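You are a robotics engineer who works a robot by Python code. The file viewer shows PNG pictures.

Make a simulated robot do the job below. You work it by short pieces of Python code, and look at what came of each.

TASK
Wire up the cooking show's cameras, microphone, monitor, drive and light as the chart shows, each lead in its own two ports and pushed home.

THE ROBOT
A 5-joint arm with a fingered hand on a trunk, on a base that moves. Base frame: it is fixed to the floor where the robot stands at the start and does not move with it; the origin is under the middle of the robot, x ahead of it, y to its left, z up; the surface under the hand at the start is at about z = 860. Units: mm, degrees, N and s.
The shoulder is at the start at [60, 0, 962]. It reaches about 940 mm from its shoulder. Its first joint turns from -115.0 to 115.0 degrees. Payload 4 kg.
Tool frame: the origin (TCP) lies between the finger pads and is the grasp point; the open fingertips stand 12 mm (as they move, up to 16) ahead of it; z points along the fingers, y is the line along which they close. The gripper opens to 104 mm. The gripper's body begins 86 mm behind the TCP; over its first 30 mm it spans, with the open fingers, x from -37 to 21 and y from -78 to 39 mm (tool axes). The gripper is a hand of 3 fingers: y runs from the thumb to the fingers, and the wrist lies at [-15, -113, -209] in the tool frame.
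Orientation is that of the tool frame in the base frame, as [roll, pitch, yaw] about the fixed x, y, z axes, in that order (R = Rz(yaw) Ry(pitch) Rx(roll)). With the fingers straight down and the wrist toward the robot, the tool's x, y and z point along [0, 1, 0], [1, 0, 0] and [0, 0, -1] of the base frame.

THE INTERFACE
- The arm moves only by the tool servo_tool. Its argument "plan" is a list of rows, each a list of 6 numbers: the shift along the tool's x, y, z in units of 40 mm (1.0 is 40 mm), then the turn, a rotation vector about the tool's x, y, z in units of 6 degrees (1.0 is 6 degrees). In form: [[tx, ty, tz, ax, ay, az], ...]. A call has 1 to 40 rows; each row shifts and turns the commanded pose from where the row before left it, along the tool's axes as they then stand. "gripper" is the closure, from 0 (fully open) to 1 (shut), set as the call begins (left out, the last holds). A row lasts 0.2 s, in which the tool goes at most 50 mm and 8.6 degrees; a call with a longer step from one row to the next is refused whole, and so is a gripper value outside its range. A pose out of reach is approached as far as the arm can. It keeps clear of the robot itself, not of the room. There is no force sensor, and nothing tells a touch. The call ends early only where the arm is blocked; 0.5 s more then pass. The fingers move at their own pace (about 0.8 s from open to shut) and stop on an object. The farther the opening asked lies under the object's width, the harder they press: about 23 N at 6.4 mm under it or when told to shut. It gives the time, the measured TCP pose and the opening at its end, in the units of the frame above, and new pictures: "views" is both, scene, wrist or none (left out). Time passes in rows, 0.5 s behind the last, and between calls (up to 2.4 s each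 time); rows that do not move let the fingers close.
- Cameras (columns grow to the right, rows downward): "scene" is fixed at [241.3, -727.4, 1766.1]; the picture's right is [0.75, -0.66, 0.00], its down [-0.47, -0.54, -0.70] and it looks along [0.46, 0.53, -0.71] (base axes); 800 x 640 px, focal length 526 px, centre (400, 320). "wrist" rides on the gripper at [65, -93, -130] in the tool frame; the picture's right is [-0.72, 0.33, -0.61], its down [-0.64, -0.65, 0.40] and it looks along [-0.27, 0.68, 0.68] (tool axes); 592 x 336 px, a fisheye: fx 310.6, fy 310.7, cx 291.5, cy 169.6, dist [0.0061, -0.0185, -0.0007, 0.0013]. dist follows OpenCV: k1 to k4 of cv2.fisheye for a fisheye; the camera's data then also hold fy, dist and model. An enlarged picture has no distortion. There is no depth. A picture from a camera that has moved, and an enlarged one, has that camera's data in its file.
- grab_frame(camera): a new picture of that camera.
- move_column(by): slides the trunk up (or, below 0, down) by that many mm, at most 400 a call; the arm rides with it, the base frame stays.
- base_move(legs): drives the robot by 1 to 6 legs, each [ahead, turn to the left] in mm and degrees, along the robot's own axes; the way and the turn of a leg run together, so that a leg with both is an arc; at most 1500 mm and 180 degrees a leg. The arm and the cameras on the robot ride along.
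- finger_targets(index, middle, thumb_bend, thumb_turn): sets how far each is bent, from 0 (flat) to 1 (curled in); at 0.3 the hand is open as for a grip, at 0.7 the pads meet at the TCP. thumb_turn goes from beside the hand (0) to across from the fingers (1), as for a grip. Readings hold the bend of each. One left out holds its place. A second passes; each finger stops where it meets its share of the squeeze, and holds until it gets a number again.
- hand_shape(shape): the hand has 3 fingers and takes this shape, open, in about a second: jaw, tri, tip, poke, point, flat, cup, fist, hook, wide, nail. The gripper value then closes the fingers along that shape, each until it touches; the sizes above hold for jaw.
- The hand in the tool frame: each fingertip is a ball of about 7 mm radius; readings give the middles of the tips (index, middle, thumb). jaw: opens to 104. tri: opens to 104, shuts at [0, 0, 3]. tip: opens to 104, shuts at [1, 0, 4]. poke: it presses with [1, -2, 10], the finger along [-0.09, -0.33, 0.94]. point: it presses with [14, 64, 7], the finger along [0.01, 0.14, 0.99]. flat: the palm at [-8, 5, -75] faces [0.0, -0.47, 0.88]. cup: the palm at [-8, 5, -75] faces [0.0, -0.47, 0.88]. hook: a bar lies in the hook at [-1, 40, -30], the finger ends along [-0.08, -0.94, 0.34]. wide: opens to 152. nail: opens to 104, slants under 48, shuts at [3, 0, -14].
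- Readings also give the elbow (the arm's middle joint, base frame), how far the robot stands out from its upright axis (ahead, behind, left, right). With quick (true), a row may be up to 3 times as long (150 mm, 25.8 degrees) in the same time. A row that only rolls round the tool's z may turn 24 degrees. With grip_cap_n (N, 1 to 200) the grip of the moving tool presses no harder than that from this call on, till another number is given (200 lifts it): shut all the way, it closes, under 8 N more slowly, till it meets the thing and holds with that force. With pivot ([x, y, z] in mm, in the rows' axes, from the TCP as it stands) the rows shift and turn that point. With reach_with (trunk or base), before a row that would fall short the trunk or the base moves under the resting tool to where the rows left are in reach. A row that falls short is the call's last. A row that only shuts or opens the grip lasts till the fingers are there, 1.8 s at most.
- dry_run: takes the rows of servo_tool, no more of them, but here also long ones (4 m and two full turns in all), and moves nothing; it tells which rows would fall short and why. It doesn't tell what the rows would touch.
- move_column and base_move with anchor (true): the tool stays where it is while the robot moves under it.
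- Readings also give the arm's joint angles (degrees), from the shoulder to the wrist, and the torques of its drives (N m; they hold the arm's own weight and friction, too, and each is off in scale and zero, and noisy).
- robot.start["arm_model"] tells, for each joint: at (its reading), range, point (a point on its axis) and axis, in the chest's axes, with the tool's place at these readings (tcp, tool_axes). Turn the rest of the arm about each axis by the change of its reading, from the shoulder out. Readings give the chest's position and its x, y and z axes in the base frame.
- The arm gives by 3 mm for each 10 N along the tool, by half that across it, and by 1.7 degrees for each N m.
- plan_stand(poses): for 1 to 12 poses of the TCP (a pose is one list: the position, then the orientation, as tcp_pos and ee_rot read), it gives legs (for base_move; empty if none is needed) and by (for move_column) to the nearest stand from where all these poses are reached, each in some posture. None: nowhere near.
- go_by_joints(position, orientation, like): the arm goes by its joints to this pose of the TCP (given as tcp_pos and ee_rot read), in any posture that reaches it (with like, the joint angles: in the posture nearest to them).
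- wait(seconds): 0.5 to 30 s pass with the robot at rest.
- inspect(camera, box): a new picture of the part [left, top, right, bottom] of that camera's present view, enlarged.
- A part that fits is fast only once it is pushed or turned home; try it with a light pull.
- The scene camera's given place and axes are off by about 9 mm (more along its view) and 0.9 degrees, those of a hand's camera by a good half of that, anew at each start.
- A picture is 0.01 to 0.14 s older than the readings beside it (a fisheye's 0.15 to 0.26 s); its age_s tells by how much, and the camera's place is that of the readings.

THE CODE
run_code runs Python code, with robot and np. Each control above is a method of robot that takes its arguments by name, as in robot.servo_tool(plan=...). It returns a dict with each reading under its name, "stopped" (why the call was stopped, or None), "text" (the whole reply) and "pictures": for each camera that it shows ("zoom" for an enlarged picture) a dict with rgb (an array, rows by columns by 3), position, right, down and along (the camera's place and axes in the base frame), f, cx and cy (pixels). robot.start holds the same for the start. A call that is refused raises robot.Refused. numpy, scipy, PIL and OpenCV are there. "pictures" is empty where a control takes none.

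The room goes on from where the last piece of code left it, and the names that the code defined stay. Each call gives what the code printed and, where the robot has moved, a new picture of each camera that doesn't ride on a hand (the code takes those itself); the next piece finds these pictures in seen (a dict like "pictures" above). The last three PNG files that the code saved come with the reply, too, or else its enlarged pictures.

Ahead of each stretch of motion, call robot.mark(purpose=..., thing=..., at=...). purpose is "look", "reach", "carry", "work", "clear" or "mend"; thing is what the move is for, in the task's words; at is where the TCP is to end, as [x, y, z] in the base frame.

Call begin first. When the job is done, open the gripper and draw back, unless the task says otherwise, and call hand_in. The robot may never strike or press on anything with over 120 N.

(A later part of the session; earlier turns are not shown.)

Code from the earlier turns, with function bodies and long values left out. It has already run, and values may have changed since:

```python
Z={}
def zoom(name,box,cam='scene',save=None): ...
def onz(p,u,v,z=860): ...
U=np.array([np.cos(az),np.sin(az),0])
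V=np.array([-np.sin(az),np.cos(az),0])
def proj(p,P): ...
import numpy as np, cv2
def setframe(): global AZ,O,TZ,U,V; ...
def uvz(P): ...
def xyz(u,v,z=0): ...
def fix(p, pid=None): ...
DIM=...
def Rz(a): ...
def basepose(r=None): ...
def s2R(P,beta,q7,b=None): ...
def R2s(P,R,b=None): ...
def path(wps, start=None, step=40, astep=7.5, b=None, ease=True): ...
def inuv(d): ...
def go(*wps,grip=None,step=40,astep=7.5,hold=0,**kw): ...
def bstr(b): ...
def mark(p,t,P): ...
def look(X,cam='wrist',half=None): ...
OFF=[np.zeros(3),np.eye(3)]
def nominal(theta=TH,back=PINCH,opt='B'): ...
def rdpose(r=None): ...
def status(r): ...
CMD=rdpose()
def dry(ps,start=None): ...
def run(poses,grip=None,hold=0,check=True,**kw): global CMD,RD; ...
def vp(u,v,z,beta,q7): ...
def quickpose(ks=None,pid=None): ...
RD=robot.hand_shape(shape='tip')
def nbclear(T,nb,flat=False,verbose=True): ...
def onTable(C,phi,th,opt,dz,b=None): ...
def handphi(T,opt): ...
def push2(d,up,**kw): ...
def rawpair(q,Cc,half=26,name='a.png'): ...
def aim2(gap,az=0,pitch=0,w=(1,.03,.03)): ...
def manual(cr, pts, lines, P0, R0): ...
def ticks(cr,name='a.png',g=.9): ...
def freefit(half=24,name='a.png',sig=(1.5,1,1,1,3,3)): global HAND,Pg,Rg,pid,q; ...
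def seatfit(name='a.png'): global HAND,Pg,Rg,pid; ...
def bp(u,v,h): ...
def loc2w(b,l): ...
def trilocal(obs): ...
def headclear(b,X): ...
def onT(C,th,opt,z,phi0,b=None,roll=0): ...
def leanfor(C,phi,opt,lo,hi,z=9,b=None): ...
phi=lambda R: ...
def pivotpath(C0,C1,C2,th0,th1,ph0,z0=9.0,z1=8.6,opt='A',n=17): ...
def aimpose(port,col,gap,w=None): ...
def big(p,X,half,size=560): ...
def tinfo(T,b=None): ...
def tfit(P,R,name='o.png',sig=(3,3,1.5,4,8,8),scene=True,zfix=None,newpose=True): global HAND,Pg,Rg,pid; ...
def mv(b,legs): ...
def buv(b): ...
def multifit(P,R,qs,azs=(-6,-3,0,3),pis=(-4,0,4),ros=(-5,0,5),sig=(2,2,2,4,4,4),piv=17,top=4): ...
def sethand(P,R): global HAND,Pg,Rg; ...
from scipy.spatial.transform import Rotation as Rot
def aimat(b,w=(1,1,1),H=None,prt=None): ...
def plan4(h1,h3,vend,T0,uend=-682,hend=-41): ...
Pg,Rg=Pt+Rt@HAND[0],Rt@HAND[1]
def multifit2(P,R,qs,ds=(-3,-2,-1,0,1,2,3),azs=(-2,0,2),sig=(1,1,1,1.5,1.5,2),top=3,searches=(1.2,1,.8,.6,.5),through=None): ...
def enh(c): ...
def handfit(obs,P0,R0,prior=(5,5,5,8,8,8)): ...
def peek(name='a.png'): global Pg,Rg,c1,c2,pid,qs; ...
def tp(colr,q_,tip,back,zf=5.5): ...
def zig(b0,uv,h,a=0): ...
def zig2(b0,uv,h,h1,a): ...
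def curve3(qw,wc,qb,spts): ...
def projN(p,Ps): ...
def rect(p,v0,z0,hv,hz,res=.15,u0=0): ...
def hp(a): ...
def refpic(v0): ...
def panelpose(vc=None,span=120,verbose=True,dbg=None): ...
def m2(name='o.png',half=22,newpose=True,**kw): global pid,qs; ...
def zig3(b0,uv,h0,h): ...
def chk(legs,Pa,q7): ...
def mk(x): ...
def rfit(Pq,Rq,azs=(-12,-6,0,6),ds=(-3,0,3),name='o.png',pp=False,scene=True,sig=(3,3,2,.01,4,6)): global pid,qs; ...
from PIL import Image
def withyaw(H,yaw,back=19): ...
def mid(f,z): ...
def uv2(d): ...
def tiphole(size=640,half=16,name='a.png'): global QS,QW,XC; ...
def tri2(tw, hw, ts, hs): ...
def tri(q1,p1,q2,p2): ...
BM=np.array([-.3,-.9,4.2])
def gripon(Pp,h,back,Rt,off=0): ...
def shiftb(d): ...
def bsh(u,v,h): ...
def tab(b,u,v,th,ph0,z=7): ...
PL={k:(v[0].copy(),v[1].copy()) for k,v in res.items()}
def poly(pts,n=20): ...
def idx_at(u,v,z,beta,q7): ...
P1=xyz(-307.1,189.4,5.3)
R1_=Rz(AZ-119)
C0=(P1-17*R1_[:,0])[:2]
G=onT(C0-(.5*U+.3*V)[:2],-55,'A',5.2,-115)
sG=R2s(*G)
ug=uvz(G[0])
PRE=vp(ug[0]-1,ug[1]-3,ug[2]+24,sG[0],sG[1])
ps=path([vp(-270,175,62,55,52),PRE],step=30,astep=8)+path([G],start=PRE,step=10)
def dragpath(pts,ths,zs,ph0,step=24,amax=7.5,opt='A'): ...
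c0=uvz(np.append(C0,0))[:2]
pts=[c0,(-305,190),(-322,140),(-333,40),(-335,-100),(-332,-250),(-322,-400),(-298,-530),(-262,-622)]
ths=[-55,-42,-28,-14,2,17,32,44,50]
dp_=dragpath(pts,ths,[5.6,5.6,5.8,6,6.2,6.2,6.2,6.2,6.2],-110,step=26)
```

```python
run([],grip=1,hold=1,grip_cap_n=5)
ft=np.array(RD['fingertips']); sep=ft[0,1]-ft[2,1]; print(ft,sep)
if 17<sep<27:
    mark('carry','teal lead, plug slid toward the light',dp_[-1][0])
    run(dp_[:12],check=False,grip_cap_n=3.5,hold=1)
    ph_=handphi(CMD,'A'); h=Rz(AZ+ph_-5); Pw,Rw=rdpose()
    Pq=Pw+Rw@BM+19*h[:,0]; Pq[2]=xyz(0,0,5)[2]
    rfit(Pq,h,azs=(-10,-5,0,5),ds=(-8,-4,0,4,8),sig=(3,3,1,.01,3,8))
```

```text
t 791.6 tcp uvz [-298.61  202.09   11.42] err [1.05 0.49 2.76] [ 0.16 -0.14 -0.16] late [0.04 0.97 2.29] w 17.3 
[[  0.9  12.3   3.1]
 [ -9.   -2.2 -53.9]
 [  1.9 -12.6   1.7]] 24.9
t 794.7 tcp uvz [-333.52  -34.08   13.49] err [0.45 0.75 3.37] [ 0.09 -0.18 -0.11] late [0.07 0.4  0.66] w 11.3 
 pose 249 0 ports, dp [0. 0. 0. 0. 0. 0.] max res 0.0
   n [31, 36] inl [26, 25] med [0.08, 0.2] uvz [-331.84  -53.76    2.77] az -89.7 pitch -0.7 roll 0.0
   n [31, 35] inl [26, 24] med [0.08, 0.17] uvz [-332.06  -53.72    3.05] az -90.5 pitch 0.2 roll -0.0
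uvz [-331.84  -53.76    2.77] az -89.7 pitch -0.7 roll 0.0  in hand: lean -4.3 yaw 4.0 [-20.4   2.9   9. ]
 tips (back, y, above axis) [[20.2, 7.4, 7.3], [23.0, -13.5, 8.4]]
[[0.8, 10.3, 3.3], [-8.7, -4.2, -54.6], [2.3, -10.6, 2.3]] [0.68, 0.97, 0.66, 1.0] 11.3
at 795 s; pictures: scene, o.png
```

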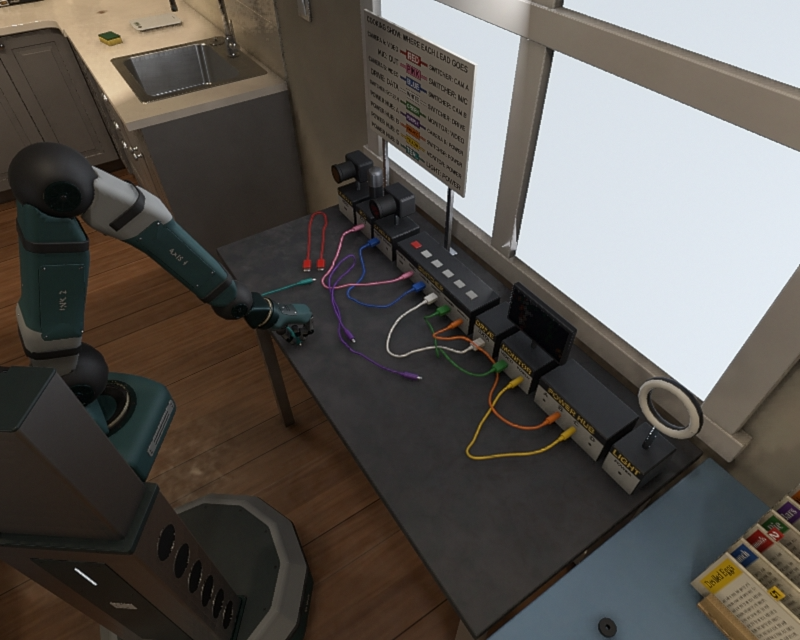

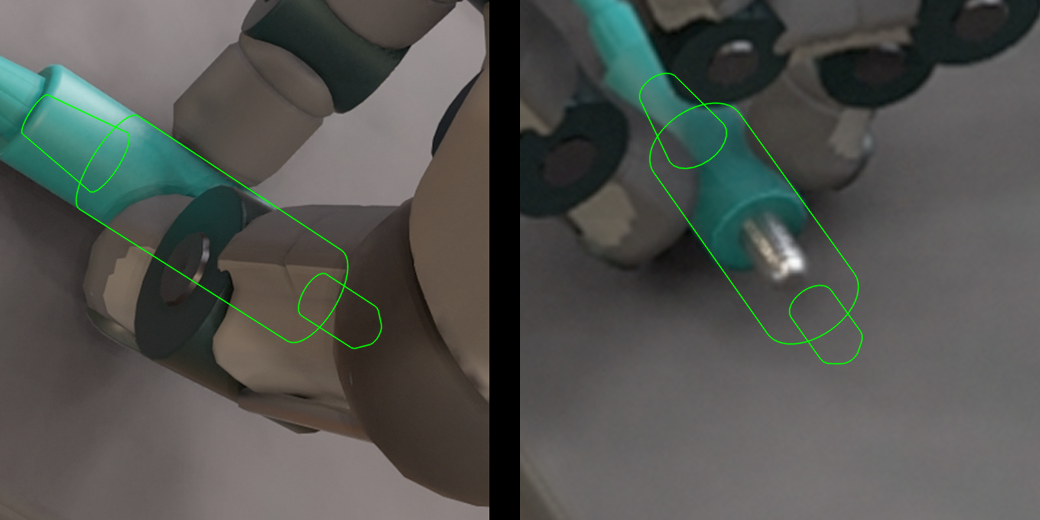

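```python
Pq=Pg-13*Rg[:,0]; Pq[2]=xyz(0,0,4.6)[2]
rfit(Pq,Rg,azs=(-3,0,3),ds=(-3,0,3),sig=(2,2,1,.01,2,4))
Cn=(Pg-18*Rg[:,0])[:2]; phn=np.degrees(np.arctan2(Rg[:,0]@V,Rg[:,0]@U))
th=leanfor(Cn,phn,'A',-20,20); print(th)
G=onT(Cn-(.4*U+.7*V)[:2],th,'A',5.0,phn); print(tinfo(G))
zoom('L',[240,230,400,358]); qa=fix(Z['L']); Image.fromarray(qa['rgb']).save('a.png')
```

```text
pose 250 0 ports, dp [0. 0. 0. 0. 0. 0.] max res 0.0
   n [56, 46] inl [50, 30] med [0.04, 0.16] uvz [-332.11  -40.87    3.32] az -90.1 pitch -0.2 roll 0.0
   n [64, 47] inl [58, 23] med [0.02, 0.31] uvz [-332.42  -42.45    3.85] az -89.5 pitch -0.8 roll 0.1
uvz [-332.11  -40.87    3.32] az -90.1 pitch -0.2 roll 0.0  in hand: lean -4.9 yaw 3.6 [-7.6  1.8  9.5]
 tips (back, y, above axis) [[7.2, 8.5, 6.9], [10.0, -12.4, 8.1]]
[[0.8, 10.3, 3.3], [-8.7, -4.2, -54.6], [2.3, -10.6, 2.3]] [0.68, 0.97, 0.66, 1.0] 11.3
-3.796341849527582
tcp [-332.  -22.    9.] D 294 ok True q [ 48.  16. 143. -15.   6.] beta 37 cam [-426.   33.  143.]
at 795 s; pictures: o.png, L.png, a.png
```

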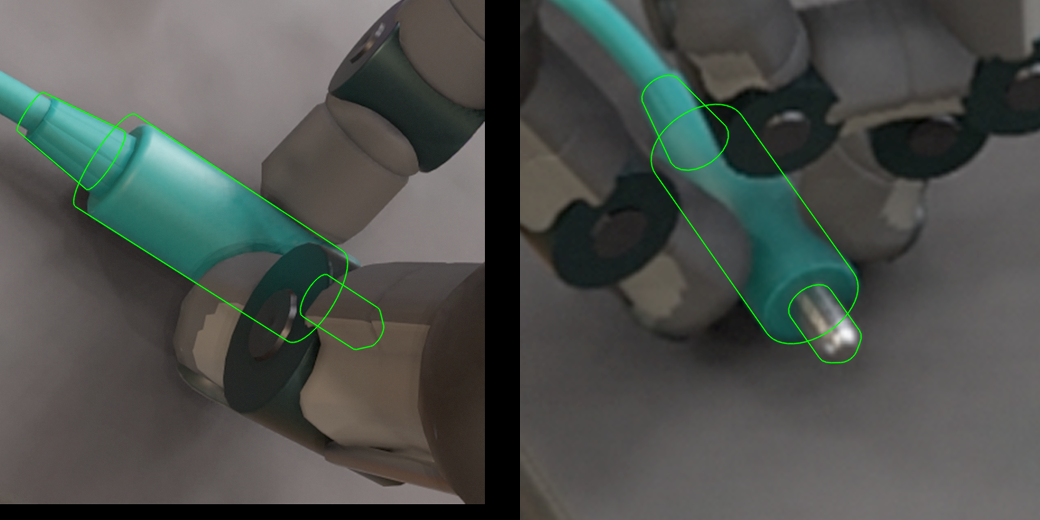

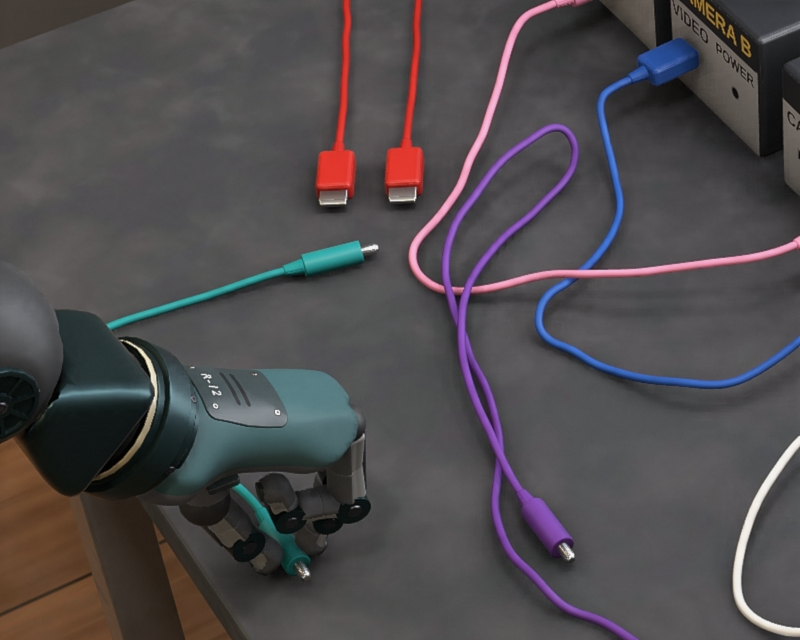

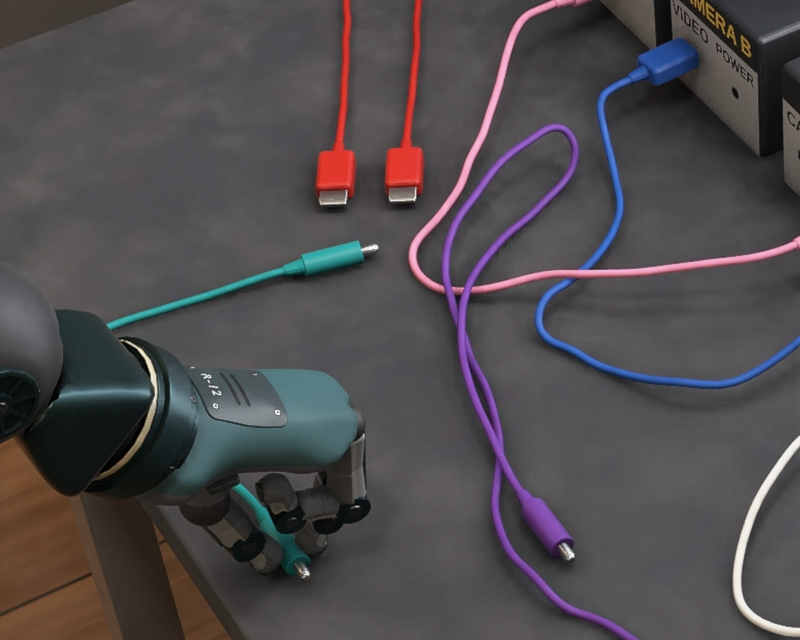

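```python
r=robot.grab_frame(camera='wrist')
Image.fromarray(r['pictures']['wrist']['rgb']).resize((1184,672),Image.LANCZOS).save('w.png')
zoom('L',[205,240,315,328]); qa=fix(Z['L']); Image.fromarray(qa['rgb']).save('a.png')
```

```text
at 795 s; pictures: w.png, L.png, a.png
```

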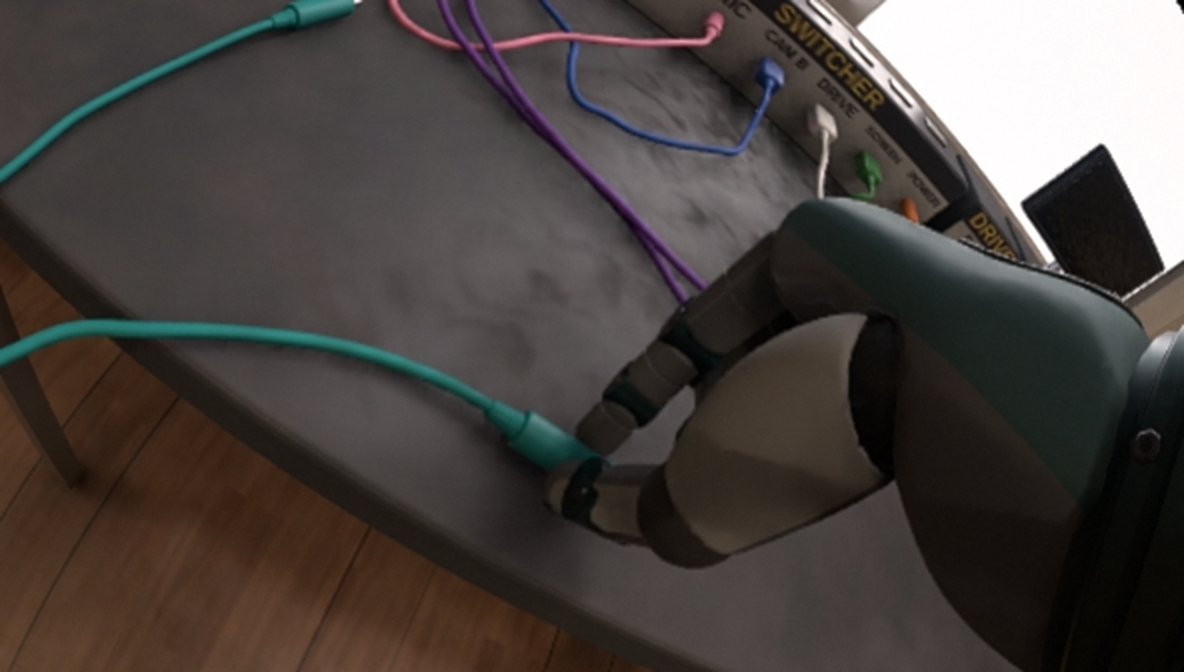

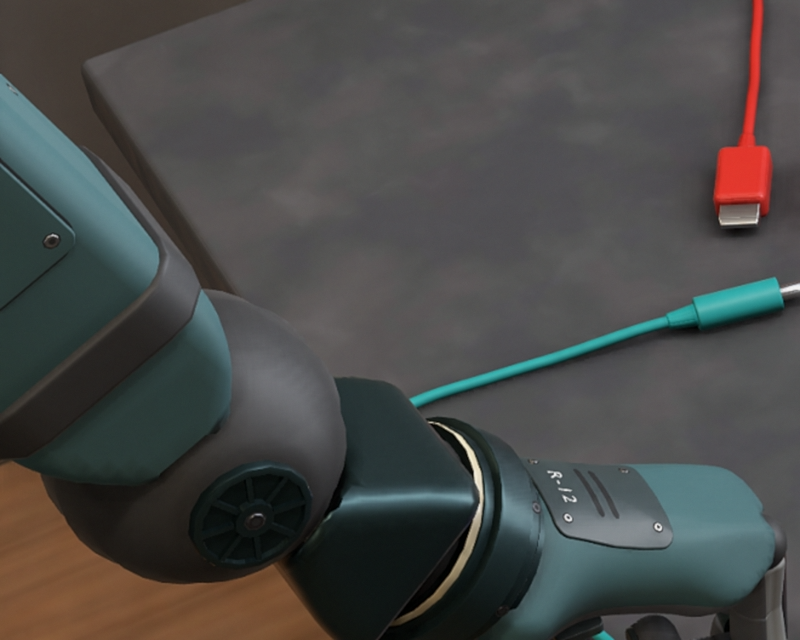

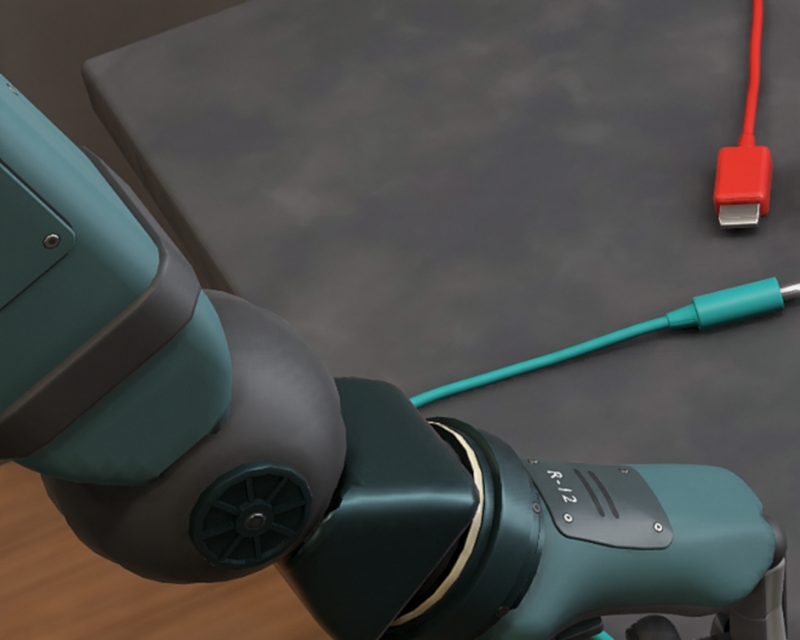

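```python
import inspect as _i, types
names=[k for k,v in globals().items() if isinstance(v,types.FunctionType)]
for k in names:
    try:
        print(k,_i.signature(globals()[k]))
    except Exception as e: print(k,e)
r=robot.grab_frame(camera='scene'); r2=robot.grab_frame(camera='wrist')
from PIL import Image
Image.fromarray(r['pictures']['scene']['rgb']).save('/tmp/s.png')
Image.fromarray(r2['pictures']['wrist']['rgb']).save('/tmp/w.png')
print(r2['text'])
```

```text
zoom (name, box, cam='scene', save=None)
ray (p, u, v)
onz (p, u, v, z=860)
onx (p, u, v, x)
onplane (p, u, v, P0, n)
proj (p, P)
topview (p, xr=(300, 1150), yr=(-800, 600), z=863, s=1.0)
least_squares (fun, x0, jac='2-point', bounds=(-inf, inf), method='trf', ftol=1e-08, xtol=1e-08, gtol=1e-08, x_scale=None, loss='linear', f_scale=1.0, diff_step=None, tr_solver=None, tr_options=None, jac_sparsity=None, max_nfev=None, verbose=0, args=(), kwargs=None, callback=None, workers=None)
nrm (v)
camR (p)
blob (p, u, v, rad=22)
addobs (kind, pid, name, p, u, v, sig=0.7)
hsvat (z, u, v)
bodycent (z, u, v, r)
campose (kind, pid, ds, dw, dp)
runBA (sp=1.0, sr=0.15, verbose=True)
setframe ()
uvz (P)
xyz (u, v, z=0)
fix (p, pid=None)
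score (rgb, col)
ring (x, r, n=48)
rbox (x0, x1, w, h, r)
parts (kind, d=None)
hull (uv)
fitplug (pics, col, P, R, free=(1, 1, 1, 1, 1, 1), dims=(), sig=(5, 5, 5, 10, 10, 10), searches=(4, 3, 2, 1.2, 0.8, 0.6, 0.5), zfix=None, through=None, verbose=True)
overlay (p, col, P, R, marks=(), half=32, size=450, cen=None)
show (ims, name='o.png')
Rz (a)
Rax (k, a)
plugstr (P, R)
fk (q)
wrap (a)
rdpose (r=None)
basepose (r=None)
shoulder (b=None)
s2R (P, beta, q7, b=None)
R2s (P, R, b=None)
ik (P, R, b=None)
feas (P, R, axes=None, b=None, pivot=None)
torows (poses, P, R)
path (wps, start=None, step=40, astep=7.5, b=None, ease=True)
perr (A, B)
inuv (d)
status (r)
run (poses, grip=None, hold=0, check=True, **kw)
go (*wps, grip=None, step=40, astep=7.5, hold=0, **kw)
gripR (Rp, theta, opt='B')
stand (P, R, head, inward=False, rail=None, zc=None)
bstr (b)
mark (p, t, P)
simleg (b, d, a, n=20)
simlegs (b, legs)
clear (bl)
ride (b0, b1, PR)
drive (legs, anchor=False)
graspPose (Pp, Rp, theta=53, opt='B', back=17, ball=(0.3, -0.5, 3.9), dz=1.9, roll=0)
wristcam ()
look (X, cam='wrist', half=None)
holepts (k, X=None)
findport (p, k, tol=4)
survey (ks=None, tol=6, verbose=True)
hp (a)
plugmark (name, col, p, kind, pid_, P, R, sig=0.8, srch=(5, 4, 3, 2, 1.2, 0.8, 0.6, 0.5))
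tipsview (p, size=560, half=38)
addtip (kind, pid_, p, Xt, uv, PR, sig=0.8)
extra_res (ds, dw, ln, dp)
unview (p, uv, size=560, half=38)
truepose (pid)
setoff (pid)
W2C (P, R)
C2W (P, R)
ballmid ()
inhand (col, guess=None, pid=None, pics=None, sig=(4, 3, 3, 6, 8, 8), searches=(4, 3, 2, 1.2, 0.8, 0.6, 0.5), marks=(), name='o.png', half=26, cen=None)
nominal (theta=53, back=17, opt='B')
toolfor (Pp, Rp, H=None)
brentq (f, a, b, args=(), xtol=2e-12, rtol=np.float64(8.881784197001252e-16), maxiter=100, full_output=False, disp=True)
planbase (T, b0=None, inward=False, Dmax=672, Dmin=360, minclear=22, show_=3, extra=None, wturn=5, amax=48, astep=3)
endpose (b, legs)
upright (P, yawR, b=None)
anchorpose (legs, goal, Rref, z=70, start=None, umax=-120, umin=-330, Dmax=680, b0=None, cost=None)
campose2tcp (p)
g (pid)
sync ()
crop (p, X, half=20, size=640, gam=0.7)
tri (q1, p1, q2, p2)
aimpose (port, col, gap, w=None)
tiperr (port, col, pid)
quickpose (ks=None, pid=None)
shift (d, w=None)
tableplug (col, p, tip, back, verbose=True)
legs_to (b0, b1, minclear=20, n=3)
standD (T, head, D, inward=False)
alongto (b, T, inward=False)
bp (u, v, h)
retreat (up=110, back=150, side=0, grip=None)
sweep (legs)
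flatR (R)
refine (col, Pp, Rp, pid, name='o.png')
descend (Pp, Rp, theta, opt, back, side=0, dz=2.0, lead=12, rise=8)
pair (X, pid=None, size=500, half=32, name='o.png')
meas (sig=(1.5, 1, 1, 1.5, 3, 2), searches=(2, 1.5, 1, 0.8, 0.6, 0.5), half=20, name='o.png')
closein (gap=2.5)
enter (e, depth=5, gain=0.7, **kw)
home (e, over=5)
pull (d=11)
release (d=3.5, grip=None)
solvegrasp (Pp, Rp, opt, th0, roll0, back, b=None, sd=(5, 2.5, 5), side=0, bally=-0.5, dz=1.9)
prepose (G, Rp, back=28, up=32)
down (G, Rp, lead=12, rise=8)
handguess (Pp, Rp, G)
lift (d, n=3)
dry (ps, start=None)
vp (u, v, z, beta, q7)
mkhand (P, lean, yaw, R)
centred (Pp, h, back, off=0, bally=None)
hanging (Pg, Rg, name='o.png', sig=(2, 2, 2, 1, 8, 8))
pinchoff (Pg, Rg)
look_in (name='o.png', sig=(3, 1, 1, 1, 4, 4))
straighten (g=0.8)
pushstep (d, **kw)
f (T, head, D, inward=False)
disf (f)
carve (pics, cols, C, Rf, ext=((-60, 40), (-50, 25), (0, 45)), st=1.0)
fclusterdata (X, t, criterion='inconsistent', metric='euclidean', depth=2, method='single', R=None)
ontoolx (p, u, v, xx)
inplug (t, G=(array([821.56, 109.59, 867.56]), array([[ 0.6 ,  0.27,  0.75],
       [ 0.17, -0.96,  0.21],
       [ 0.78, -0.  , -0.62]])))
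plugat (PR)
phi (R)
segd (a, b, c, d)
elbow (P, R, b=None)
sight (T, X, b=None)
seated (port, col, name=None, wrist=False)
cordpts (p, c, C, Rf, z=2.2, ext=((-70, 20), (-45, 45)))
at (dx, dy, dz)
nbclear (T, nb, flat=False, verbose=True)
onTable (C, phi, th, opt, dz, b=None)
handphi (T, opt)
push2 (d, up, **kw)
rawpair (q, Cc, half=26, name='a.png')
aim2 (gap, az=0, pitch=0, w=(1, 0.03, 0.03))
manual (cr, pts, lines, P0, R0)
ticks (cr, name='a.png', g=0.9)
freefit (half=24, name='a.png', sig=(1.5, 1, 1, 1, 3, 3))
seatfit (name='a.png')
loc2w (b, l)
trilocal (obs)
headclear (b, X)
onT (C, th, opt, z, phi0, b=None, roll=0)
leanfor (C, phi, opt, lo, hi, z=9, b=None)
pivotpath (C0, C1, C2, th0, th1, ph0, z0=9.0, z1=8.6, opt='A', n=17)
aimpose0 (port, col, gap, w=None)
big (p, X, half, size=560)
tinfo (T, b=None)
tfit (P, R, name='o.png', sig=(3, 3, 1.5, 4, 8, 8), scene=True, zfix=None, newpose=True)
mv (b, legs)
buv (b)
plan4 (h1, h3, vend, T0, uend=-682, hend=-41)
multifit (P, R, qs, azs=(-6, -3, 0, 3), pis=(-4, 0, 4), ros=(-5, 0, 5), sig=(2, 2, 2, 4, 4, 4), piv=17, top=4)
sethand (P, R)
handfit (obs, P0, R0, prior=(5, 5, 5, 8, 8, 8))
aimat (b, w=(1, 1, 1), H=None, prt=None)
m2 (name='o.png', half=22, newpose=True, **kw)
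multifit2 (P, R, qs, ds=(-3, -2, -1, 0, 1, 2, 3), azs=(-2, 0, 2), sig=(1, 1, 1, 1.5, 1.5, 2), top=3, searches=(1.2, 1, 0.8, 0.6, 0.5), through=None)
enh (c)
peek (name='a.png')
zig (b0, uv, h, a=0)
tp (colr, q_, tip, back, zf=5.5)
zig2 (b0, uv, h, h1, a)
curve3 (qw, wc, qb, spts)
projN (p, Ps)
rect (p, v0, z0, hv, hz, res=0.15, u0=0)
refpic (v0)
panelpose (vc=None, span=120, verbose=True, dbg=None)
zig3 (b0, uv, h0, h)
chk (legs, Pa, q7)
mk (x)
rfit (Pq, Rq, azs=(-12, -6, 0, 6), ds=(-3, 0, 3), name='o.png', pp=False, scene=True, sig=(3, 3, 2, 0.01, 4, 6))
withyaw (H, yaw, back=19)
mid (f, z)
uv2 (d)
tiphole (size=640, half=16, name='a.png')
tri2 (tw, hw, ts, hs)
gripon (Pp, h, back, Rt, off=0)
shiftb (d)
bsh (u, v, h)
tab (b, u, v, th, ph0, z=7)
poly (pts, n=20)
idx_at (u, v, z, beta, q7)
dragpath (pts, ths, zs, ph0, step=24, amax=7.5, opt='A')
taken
at 795 s; pictures: s.png, w.png
```

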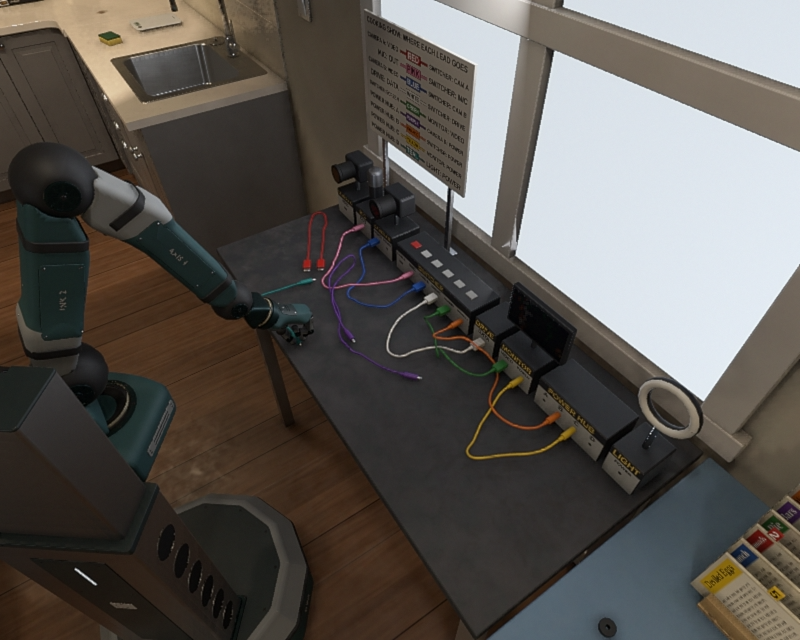

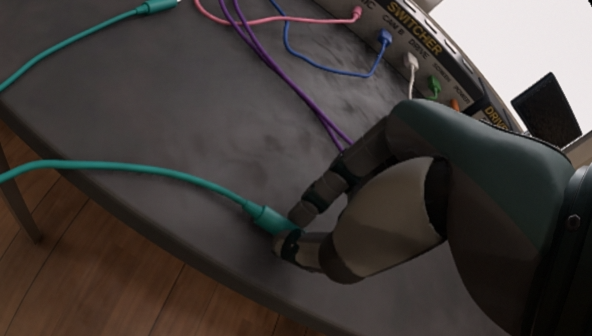

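```python
print(status(robot.wait(seconds=0.5)) if False else '')
zoom('tl',[200,220,400,380])
Image.fromarray(Z['tl']['rgb']).save('/tmp/a.png')
print(uvz(CMD[0]), tinfo(CMD))
print(R2s(*CMD))
print(bstr(basepose()))
import dis
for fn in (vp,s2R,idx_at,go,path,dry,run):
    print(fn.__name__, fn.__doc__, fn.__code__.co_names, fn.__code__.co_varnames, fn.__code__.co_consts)
```

```text
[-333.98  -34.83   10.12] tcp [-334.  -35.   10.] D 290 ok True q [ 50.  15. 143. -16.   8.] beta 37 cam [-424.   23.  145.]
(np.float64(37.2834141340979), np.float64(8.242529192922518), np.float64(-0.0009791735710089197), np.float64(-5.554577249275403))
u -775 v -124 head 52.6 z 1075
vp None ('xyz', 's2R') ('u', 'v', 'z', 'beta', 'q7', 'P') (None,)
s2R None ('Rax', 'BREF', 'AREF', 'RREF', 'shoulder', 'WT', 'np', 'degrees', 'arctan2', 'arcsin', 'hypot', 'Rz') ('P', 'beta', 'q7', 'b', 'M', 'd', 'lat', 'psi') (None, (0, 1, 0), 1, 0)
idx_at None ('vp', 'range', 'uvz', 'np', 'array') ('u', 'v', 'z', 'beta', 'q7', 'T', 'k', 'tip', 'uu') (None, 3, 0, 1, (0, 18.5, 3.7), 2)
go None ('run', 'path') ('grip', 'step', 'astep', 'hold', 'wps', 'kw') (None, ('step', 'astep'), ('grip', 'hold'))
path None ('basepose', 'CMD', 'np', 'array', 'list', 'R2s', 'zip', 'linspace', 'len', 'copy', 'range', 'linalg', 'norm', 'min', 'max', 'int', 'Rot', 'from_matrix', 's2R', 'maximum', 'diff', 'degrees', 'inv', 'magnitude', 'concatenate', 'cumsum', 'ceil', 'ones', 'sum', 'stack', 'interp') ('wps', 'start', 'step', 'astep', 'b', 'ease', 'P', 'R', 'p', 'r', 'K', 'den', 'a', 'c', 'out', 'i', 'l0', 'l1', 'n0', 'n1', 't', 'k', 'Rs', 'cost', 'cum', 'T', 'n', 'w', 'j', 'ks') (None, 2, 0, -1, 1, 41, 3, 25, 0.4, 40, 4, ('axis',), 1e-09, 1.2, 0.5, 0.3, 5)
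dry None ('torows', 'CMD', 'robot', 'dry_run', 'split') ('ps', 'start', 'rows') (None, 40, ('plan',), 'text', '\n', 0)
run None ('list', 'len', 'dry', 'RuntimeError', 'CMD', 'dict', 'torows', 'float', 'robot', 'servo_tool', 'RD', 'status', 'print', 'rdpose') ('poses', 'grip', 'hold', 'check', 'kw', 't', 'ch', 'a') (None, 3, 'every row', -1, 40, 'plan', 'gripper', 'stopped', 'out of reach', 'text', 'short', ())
at 795 s; pictures: tl.png, a.png
```

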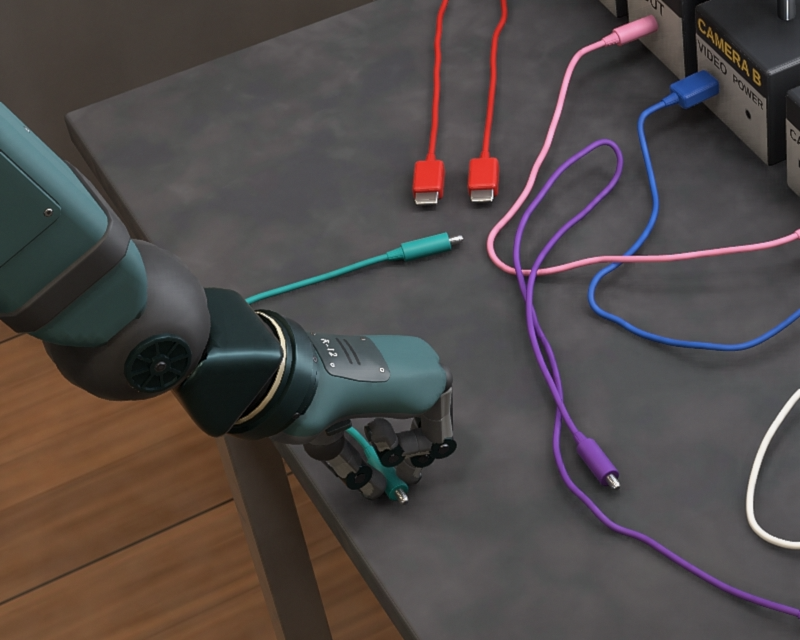

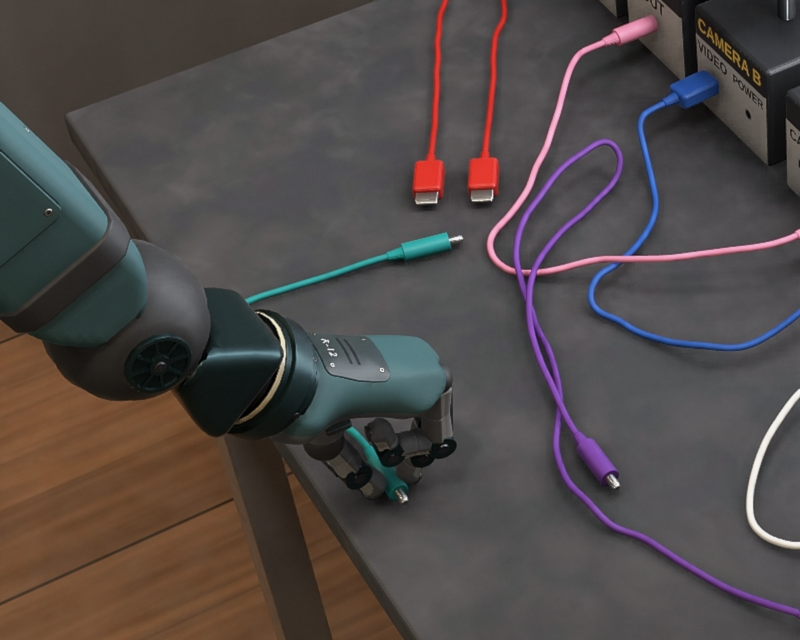

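```python
for (u,v,z) in [(-370,60,90),(-400,110,70),(-420,125,-20),(-430,125,-30),(-400,125,-10)]:
    for beta in (0,10,20,30,40):
        T=vp(u,v,z,beta,0)
        print(beta,tinfo(T), 'z',np.round(inuv(T[1][:,2]),2),'y',np.round(inuv(T[1][:,1]),2))
print(robot.start['arm_model'])
print({k:v for k,v in RD.items() if k not in('pictures','text')})
```

```text
0 tcp [-370.   60.   90.] D 442 ok True q [ 35.  17. 114.  49.   0.] beta -0 cam [-386.  122.  251.] z [-0.57 -0.19 -0.8 ] y [ 0.76  0.25 -0.6 ]
10 tcp [-370.   60.   90.] D 403 ok True q [ 35.  11. 122.  37.   0.] beta 10 cam [-413.  113.  249.] z [-0.43 -0.14 -0.89] y [ 0.85  0.28 -0.45]
20 tcp [-370.   60.   90.] D 362 ok True q [ 35.   5. 130.  25.   0.] beta 20 cam [-439.  105.  242.] z [-0.28 -0.09 -0.96] y [ 0.91  0.3  -0.29]
30 tcp [-370.   60.   90.] D 320 ok True q [ 35.   1. 138.  11.   0.] beta 30 cam [-463.   97.  231.] z [-0.12 -0.04 -0.99] y [ 0.94  0.31 -0.12]
40 tcp [-370.   60.   90.] D 279 ok False q [ 35.  -2. 145.  -3.   0.] beta 40 cam [-485.   90.  215.] z [ 0.05  0.02 -1.  ] y [0.95 0.31 0.05]
0 tcp [-400.  110.   70.] D 431 ok True q [ 26.  18. 116.  46.   0.] beta -0 cam [-425.  169.  231.] z [-0.54 -0.27 -0.8 ] y [ 0.71  0.36 -0.6 ]
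10 tcp [-400.  110.   70.] D 391 ok True q [ 26.  12. 124.  34.   0.] beta 10 cam [-450.  156.  229.] z [-0.41 -0.2  -0.89] y [ 0.8   0.4  -0.45]
20 tcp [-400.  110.   70.] D 350 ok True q [ 26.   7. 132.  21.   0.] beta 20 cam [-475.  144.  222.] z [-0.26 -0.13 -0.96] y [ 0.86  0.43 -0.29]
30 tcp [-400.  110.   70.] D 308 ok True q [ 26.   3. 140.   7.   0.] beta 30 cam [-498.  133.  211.] z [-0.11 -0.05 -0.99] y [ 0.89  0.44 -0.12]
40 tcp [-400.  110.   70.] D 268 ok False q [ 26.   1. 147.  -8.   0.] beta 40 cam [-518.  122.  195.] z [ 0.05  0.02 -1.  ] y [0.89 0.45 0.05]
0 tcp [-420.  125.  -20.] D 412 ok True q [ 23.  28. 120.  32.   0.] beta 0 cam [-449.  182.  141.] z [-0.52 -0.3  -0.8 ] y [ 0.69  0.4  -0.6 ]
10 tcp [-420.  125.  -20.] D 370 ok True q [ 23.  23. 128.  18.   0.] beta 10 cam [-473.  168.  139.] z [-0.39 -0.23 -0.89] y [ 0.77  0.44 -0.45]
20 tcp [-420.  125.  -20.] D 329 ok True q [ 23.  20. 136.   4.   0.] beta 20 cam [-497.  154.  132.] z [-0.25 -0.15 -0.96] y [ 0.83  0.48 -0.29]
30 tcp [-420.  125.  -20.] D 290 ok True q [ 23.  18. 143. -11.   0.] beta 30 cam [-519.  142.  121.] z [-0.11 -0.06 -0.99] y [ 0.86  0.5  -0.12]
40 tcp [-420.  125.  -20.] D 254 ok False q [ 23.  19. 150. -29.   0.] beta 40 cam [-539.  130.  105.] z [ 0.05  0.03 -1.  ] y [0.87 0.5  0.05]
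0 tcp [-430.  125.  -30.] D 403 ok True q [ 22.  29. 122.  30.   0.] beta -0 cam [-460.  182.  131.] z [-0.52 -0.31 -0.8 ] y [ 0.69  0.41 -0.6 ]
10 tcp [-430.  125.  -30.] D 362 ok True q [ 22.  24. 130.  16.   0.] beta 10 cam [-484.  167.  129.] z [-0.39 -0.23 -0.89] y [ 0.77  0.46 -0.45]
20 tcp [-430.  125.  -30.] D 321 ok True q [ 22.  21. 138.   2.   0.] beta 20 cam [-507.  153.  122.] z [-0.25 -0.15 -0.96] y [ 0.82  0.49 -0.29]
30 tcp [-430.  125.  -30.] D 282 ok True q [ 22.  19. 145. -14.   0.] beta 30 cam [-529.  140.  111.] z [-0.1  -0.06 -0.99] y [ 0.85  0.51 -0.12]
40 tcp [-430.  125.  -30.] D 247 ok False q [ 22.  21. 151. -32.   0.] beta 40 cam [-549.  128.   95.] z [ 0.05  0.03 -1.  ] y [0.86 0.51 0.05]
0 tcp [-400.  125.  -10.] D 429 ok True q [ 24.  29. 117.  35.   0.] beta -0 cam [-427.  183.  151.] z [-0.53 -0.29 -0.8 ] y [ 0.7   0.38 -0.6 ]
10 tcp [-400.  125.  -10.] D 388 ok True q [ 24.  24. 125.  21.   0.] beta 10 cam [-452.  169.  149.] z [-0.4  -0.22 -0.89] y [ 0.78  0.42 -0.45]
20 tcp [-400.  125.  -10.] D 346 ok True q [ 24.  20. 133.   7.   0.] beta 20 cam [-476.  156.  142.] z [-0.26 -0.14 -0.96] y [ 0.84  0.46 -0.29]
30 tcp [-400.  125.  -10.] D 306 ok True q [ 24.  18. 140.  -8.   0.] beta 30 cam [-498.  144.  131.] z [-0.11 -0.06 -0.99] y [ 0.87  0.47 -0.12]
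40 tcp [-400.  125.  -10.] D 270 ok False q [ 24.  18. 147. -25.   0.] beta 40 cam [-519.  133.  115.] z [ 0.05  0.03 -1.  ] y [0.88 0.48 0.05]
{'at': [-0.17, 2.51, 0.0, 75.09, 0.0, 65.4, 0.14], 'range': [[-112.0, 112.0], [-18.0, 155.0], [0.0, 0.0], [2.0, 147.0], [0.0, 0.0], [-115.0, 115.0], [-172.0, 172.0]], 'point': [[60.0, -0.1, -99.9], [60.0, -0.1, 0.1], [64.4, -0.1, 101.8], [112.2, 0.0, 337.5], [215.0, 0.3, 398.3], [450.5, 1.0, 450.1], [492.6, 1.1, 394.2]], 'axis': [[0.0, 0.0001, -1.0], [-0.0029, 1.0, 0.0001], [0.0, 0.0, 0.0], [-0.0029, 1.0, 0.0001], [0.0, 0.0, 0.0], [-0.0029, 1.0, 0.0001], [0.6018, 0.0018, -0.7987]], 'slides': [False, False, False, False, False, False, False], 'tcp': [564.0, 16.6, 240.9], 'tool_axes': [[-0.001, 1.0, 0.0015], [1.0, 0.001, 0.0], [0.0, 0.0015, -1.0]]}
{'stopped': None, 'time': 794.7, 'tcp_pos': [596.6, 15.4, 873.0], 'ee_rot': [179.8, -5.1, 77.9], 'gripper_width': 11.3, 'shape': 'tip', 'bend': [0.68, 0.97, 0.66, 1.0], 'fingertips': [[0.8, 10.3, 3.3], [-8.7, -4.2, -54.6], [2.3, -10.6, 2.3]], 'joint angles': [49.7, 14.6, 0.0, 143.3, 0.0, -15.3, 8.4], 'joint torques': [1.51, -6.93, 1.23, -2.34, 0.05, -0.1, -0.2], 'elbow': [312.4, 21.7, 1393.7], "joints allow a turn about the tool's z of": [0.0, 0.0], 'trunk travel left (down, up)': [-589.0, 401.0], 'robot x, y, heading': [148.1, -3.2, 44.3], 'stands out': [372.0, 286.0, 326.0, 348.0], 'chest position': [146.8, -7.3, 1075.2], 'chest axes': [[0.7182, 0.6959, 0.0001], [-0.6959, 0.7182, -0.0002], [-0.0002, 0.0001, 1.0]]}
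at 795 s; pictures: none, as the robot has not moved
```

```python
T1=vp(-400,100,70,20,0)
mark('reach','teal lead (its bend)',T1[0])
P0,R0=CMD
up=(P0+np.array([0,0,35.]),R0)
ps=[(P0,R0),(P0,R0)]+path([up,T1],step=35)
print(dry(ps))
run(ps,grip=0.62,hold=2,grip_cap_n=10)
r2=robot.grab_frame(camera='wrist')
Image.fromarray(r2['pictures']['wrist']['rgb']).resize((1184,672)).save('/tmp/w.png')
```

```text
every row is in reach
t 797.8 tcp uvz [-400.04   95.57   70.06] err [-0.04 -4.43  0.06] [-0.13 -0.14  0.06] late [-2.31 -0.28 -1.68] w 41.8
at 798 s; pictures: scene, w.png
```

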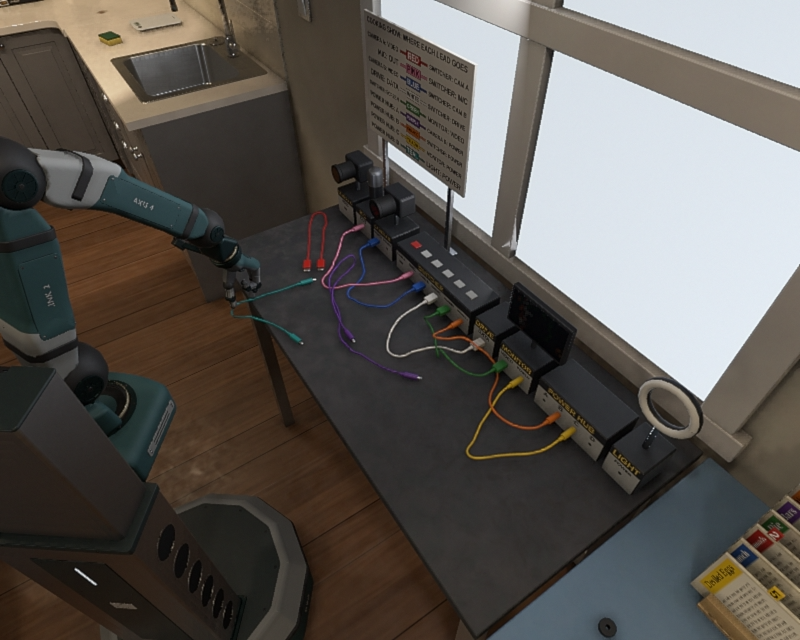

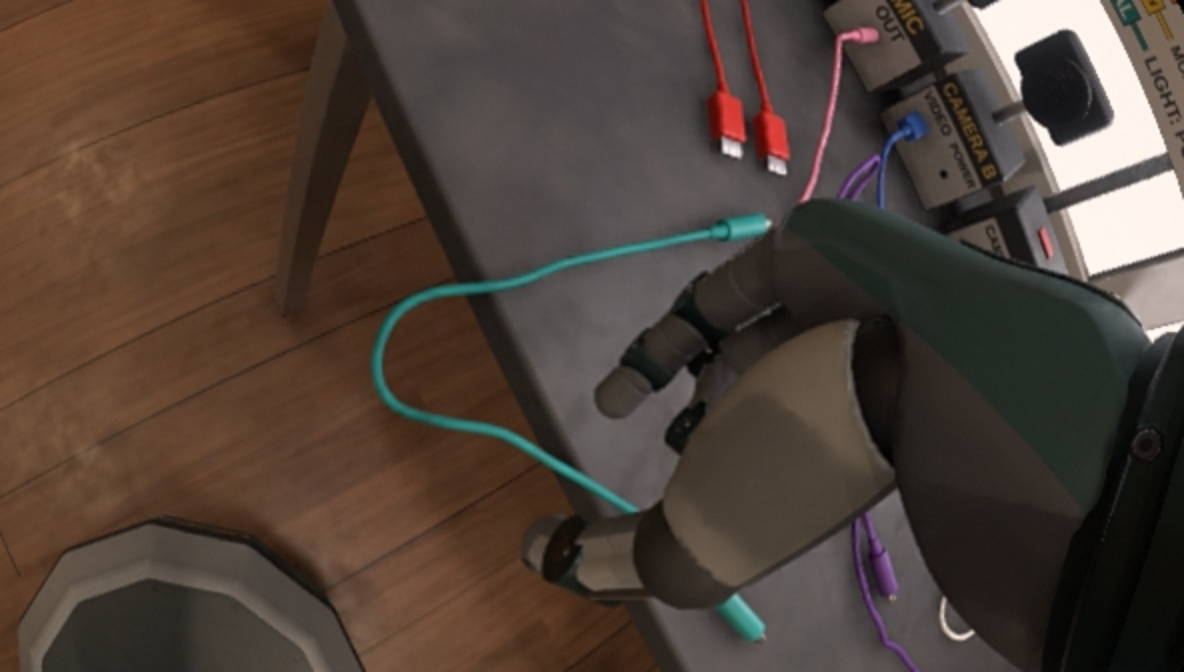

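```python
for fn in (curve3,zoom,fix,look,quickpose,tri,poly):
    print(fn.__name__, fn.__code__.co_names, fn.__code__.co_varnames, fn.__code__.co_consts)
zoom('tl',[210,270,310,350])
zoom('tw',[170,110,330,270],cam='wrist')
Image.fromarray(Z['tl']['rgb']).save('/tmp/a.png')
Image.fromarray(Z['tw']['rgb']).save('/tmp/b.png')
print(Z['tw']['rgb'].shape)
```

```text
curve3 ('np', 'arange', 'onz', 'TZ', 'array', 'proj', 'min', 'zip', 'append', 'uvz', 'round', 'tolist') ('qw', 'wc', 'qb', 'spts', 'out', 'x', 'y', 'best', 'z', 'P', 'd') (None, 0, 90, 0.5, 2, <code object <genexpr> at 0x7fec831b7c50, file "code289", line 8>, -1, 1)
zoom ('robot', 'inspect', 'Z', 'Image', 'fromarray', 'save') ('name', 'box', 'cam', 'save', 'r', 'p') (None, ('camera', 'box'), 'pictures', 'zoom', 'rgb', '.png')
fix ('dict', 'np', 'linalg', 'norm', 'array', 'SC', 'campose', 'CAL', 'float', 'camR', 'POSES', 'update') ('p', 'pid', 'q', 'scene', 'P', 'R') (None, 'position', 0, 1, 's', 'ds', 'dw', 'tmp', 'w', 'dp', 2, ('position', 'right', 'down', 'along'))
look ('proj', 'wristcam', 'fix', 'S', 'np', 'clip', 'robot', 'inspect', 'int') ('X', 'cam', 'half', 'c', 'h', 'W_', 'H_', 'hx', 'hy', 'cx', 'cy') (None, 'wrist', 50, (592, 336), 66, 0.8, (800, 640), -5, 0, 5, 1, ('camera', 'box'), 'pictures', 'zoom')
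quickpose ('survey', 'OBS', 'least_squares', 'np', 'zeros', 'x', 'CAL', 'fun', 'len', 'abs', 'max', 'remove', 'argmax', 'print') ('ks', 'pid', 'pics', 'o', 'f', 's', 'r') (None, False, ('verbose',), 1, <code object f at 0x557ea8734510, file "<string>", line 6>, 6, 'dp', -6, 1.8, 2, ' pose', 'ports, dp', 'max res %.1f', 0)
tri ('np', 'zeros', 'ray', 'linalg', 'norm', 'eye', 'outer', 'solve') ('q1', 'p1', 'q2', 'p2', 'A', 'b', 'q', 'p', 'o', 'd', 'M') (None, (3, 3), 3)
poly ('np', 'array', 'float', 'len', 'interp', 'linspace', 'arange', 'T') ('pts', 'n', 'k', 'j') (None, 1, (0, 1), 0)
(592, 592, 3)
at 798 s; pictures: tw.png, a.png, b.png
```

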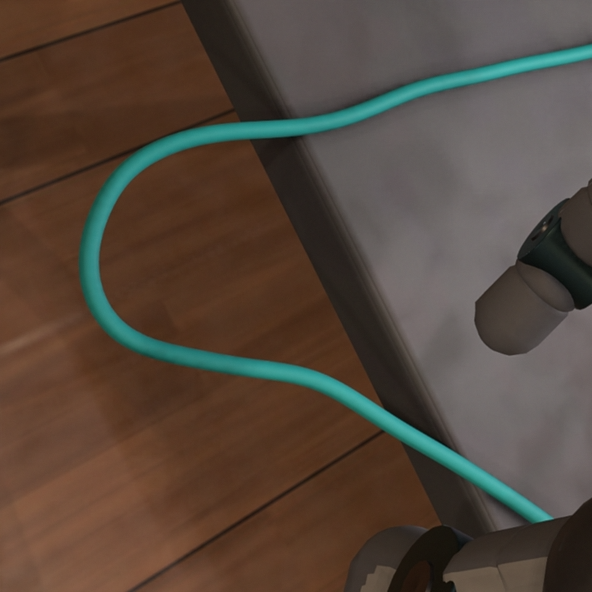

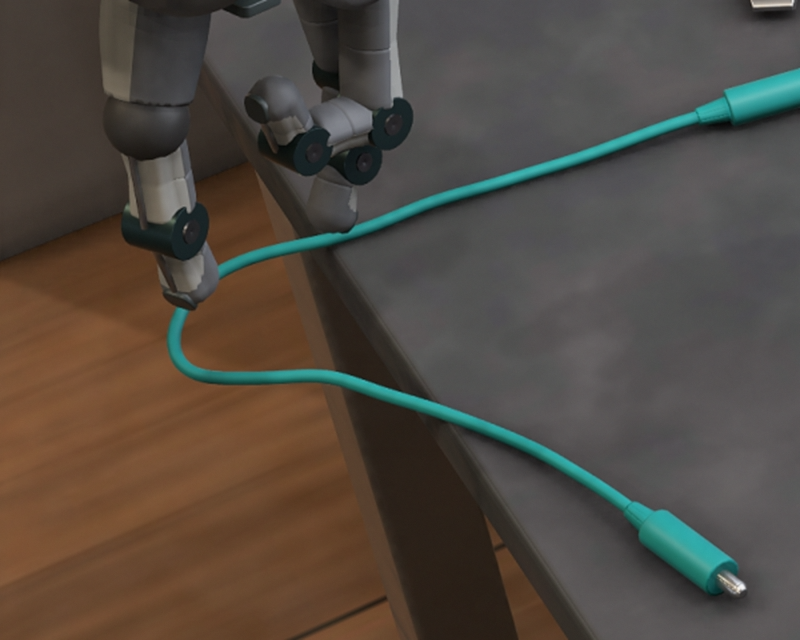

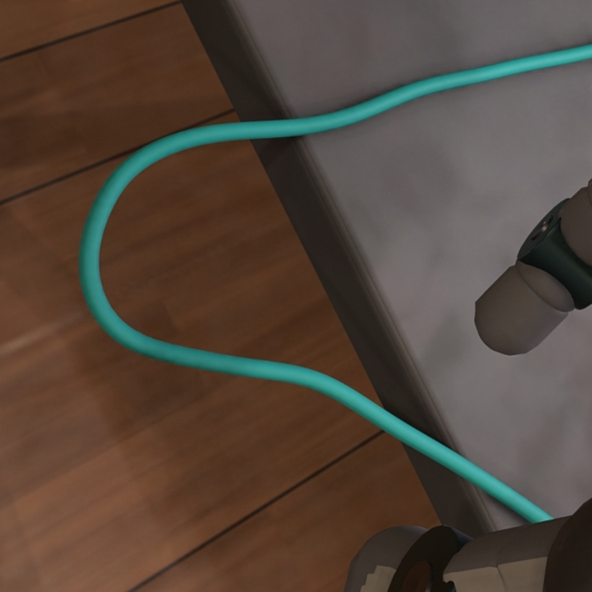

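```python
qs=fix(Z['tl']); qw=fix(Z['tw'])
wpts=[(590,54),(500,70),(420,89),(350,117),(300,127),(240,131),(190,138),(150,153),(118,182),(97,222),(89,262),(95,300),(118,332),(160,351),(230,365),(300,376),(340,392),(400,430),(470,472),(540,516)]
spts=[(695,118),(600,150),(520,176),(440,199),(390,219),(340,236),(300,246),(260,256),(225,269),(180,312),(174,340),(182,364),(210,377),(270,377),(330,377),(380,392),(450,416),(520,443),(580,473),(628,507)]
wc=poly(wpts,30)
res=[]
for (x,y) in spts:
    best=[]
    for z in np.arange(-70,30,0.5):
        P=onz(qs,x,y,TZ+z)
        pr=np.array(proj(qw,P))[:2]
        d=np.min(np.linalg.norm(wc-pr,axis=1))
        best.append((d,z,P))
    b_=min(best,key=lambda t:t[0])
    loc=[(round(best[i][0],1),best[i][1]) for i in range(1,len(best)-1) if best[i][0]<=best[i-1][0] and best[i][0]<=best[i+1][0] and best[i][0]<4]
    res.append(uvz(b_[2]))
    print((x,y),np.round(uvz(b_[2]),1),round(b_[0],1),loc)
```

```text
(695, 118) [-245.9  155.8   -9.5] 75.6 []
(600, 150) [-281.7  146.1    2.5] 6.3 []
(520, 176) [-307.4  150.2    1.5] 0.7 [(np.float64(0.7), np.float64(1.5))]
(440, 199) [-332.6  154.6    1.5] 1.3 [(np.float64(1.3), np.float64(1.5))]
(390, 219) [-349.   155.4    1. ] 1.2 [(np.float64(1.2), np.float64(1.0))]
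(340, 236) [-364.9  157.     1. ] 1.1 [(np.float64(1.1), np.float64(1.0))]
(300, 246) [-377.   159.7    1. ] 1.1 [(np.float64(1.1), np.float64(1.0))]
(260, 256) [-388.7  163.5    0. ] 0.9 [(np.float64(0.9), np.float64(0.0))]
(225, 269) [-399.7  165.2   -1. ] 0.7 [(np.float64(0.7), np.float64(-1.0))]
(180, 312) [-417.6  158.9   -4.5] 0.5 [(np.float64(0.5), np.float64(-4.5)), (np.float64(0.8), np.float64(28.5))]
(174, 340) [-426.6  128.5   14. ] 0.2 [(np.float64(0.7), np.float64(-8.5)), (np.float64(0.2), np.float64(14.0))]
(182, 364) [-423.5  149.   -15.5] 0.0 [(np.float64(0.0), np.float64(-15.5)), (np.float64(0.8), np.float64(0.5))]
(210, 377) [-415.6  156.3  -32. ] 0.5 [(np.float64(0.5), np.float64(-32.0)), (np.float64(0.6), np.float64(-3.5))]
(270, 377) [-395.8  169.8  -55. ] 0.4 [(np.float64(0.4), np.float64(-55.0)), (np.float64(1.0), np.float64(-2.0))]
(330, 377) [-391.5  100.3    2. ] 0.4 [(np.float64(0.4), np.float64(2.0))]
(380, 392) [-381.9   84.     4. ] 0.3 [(np.float64(0.3), np.float64(4.0))]
(450, 416) [-368.7   62.7    4.5] 0.4 [(np.float64(0.4), np.float64(4.5))]
(520, 443) [-354.1   48.7   -3.5] 12.4 []
(580, 473) [-340.4   42.7  -19.5] 28.5 []
(628, 507) [-330.2   36.8  -35.5] 31.5 []
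at 798 s; pictures: none, as the robot has not moved
```

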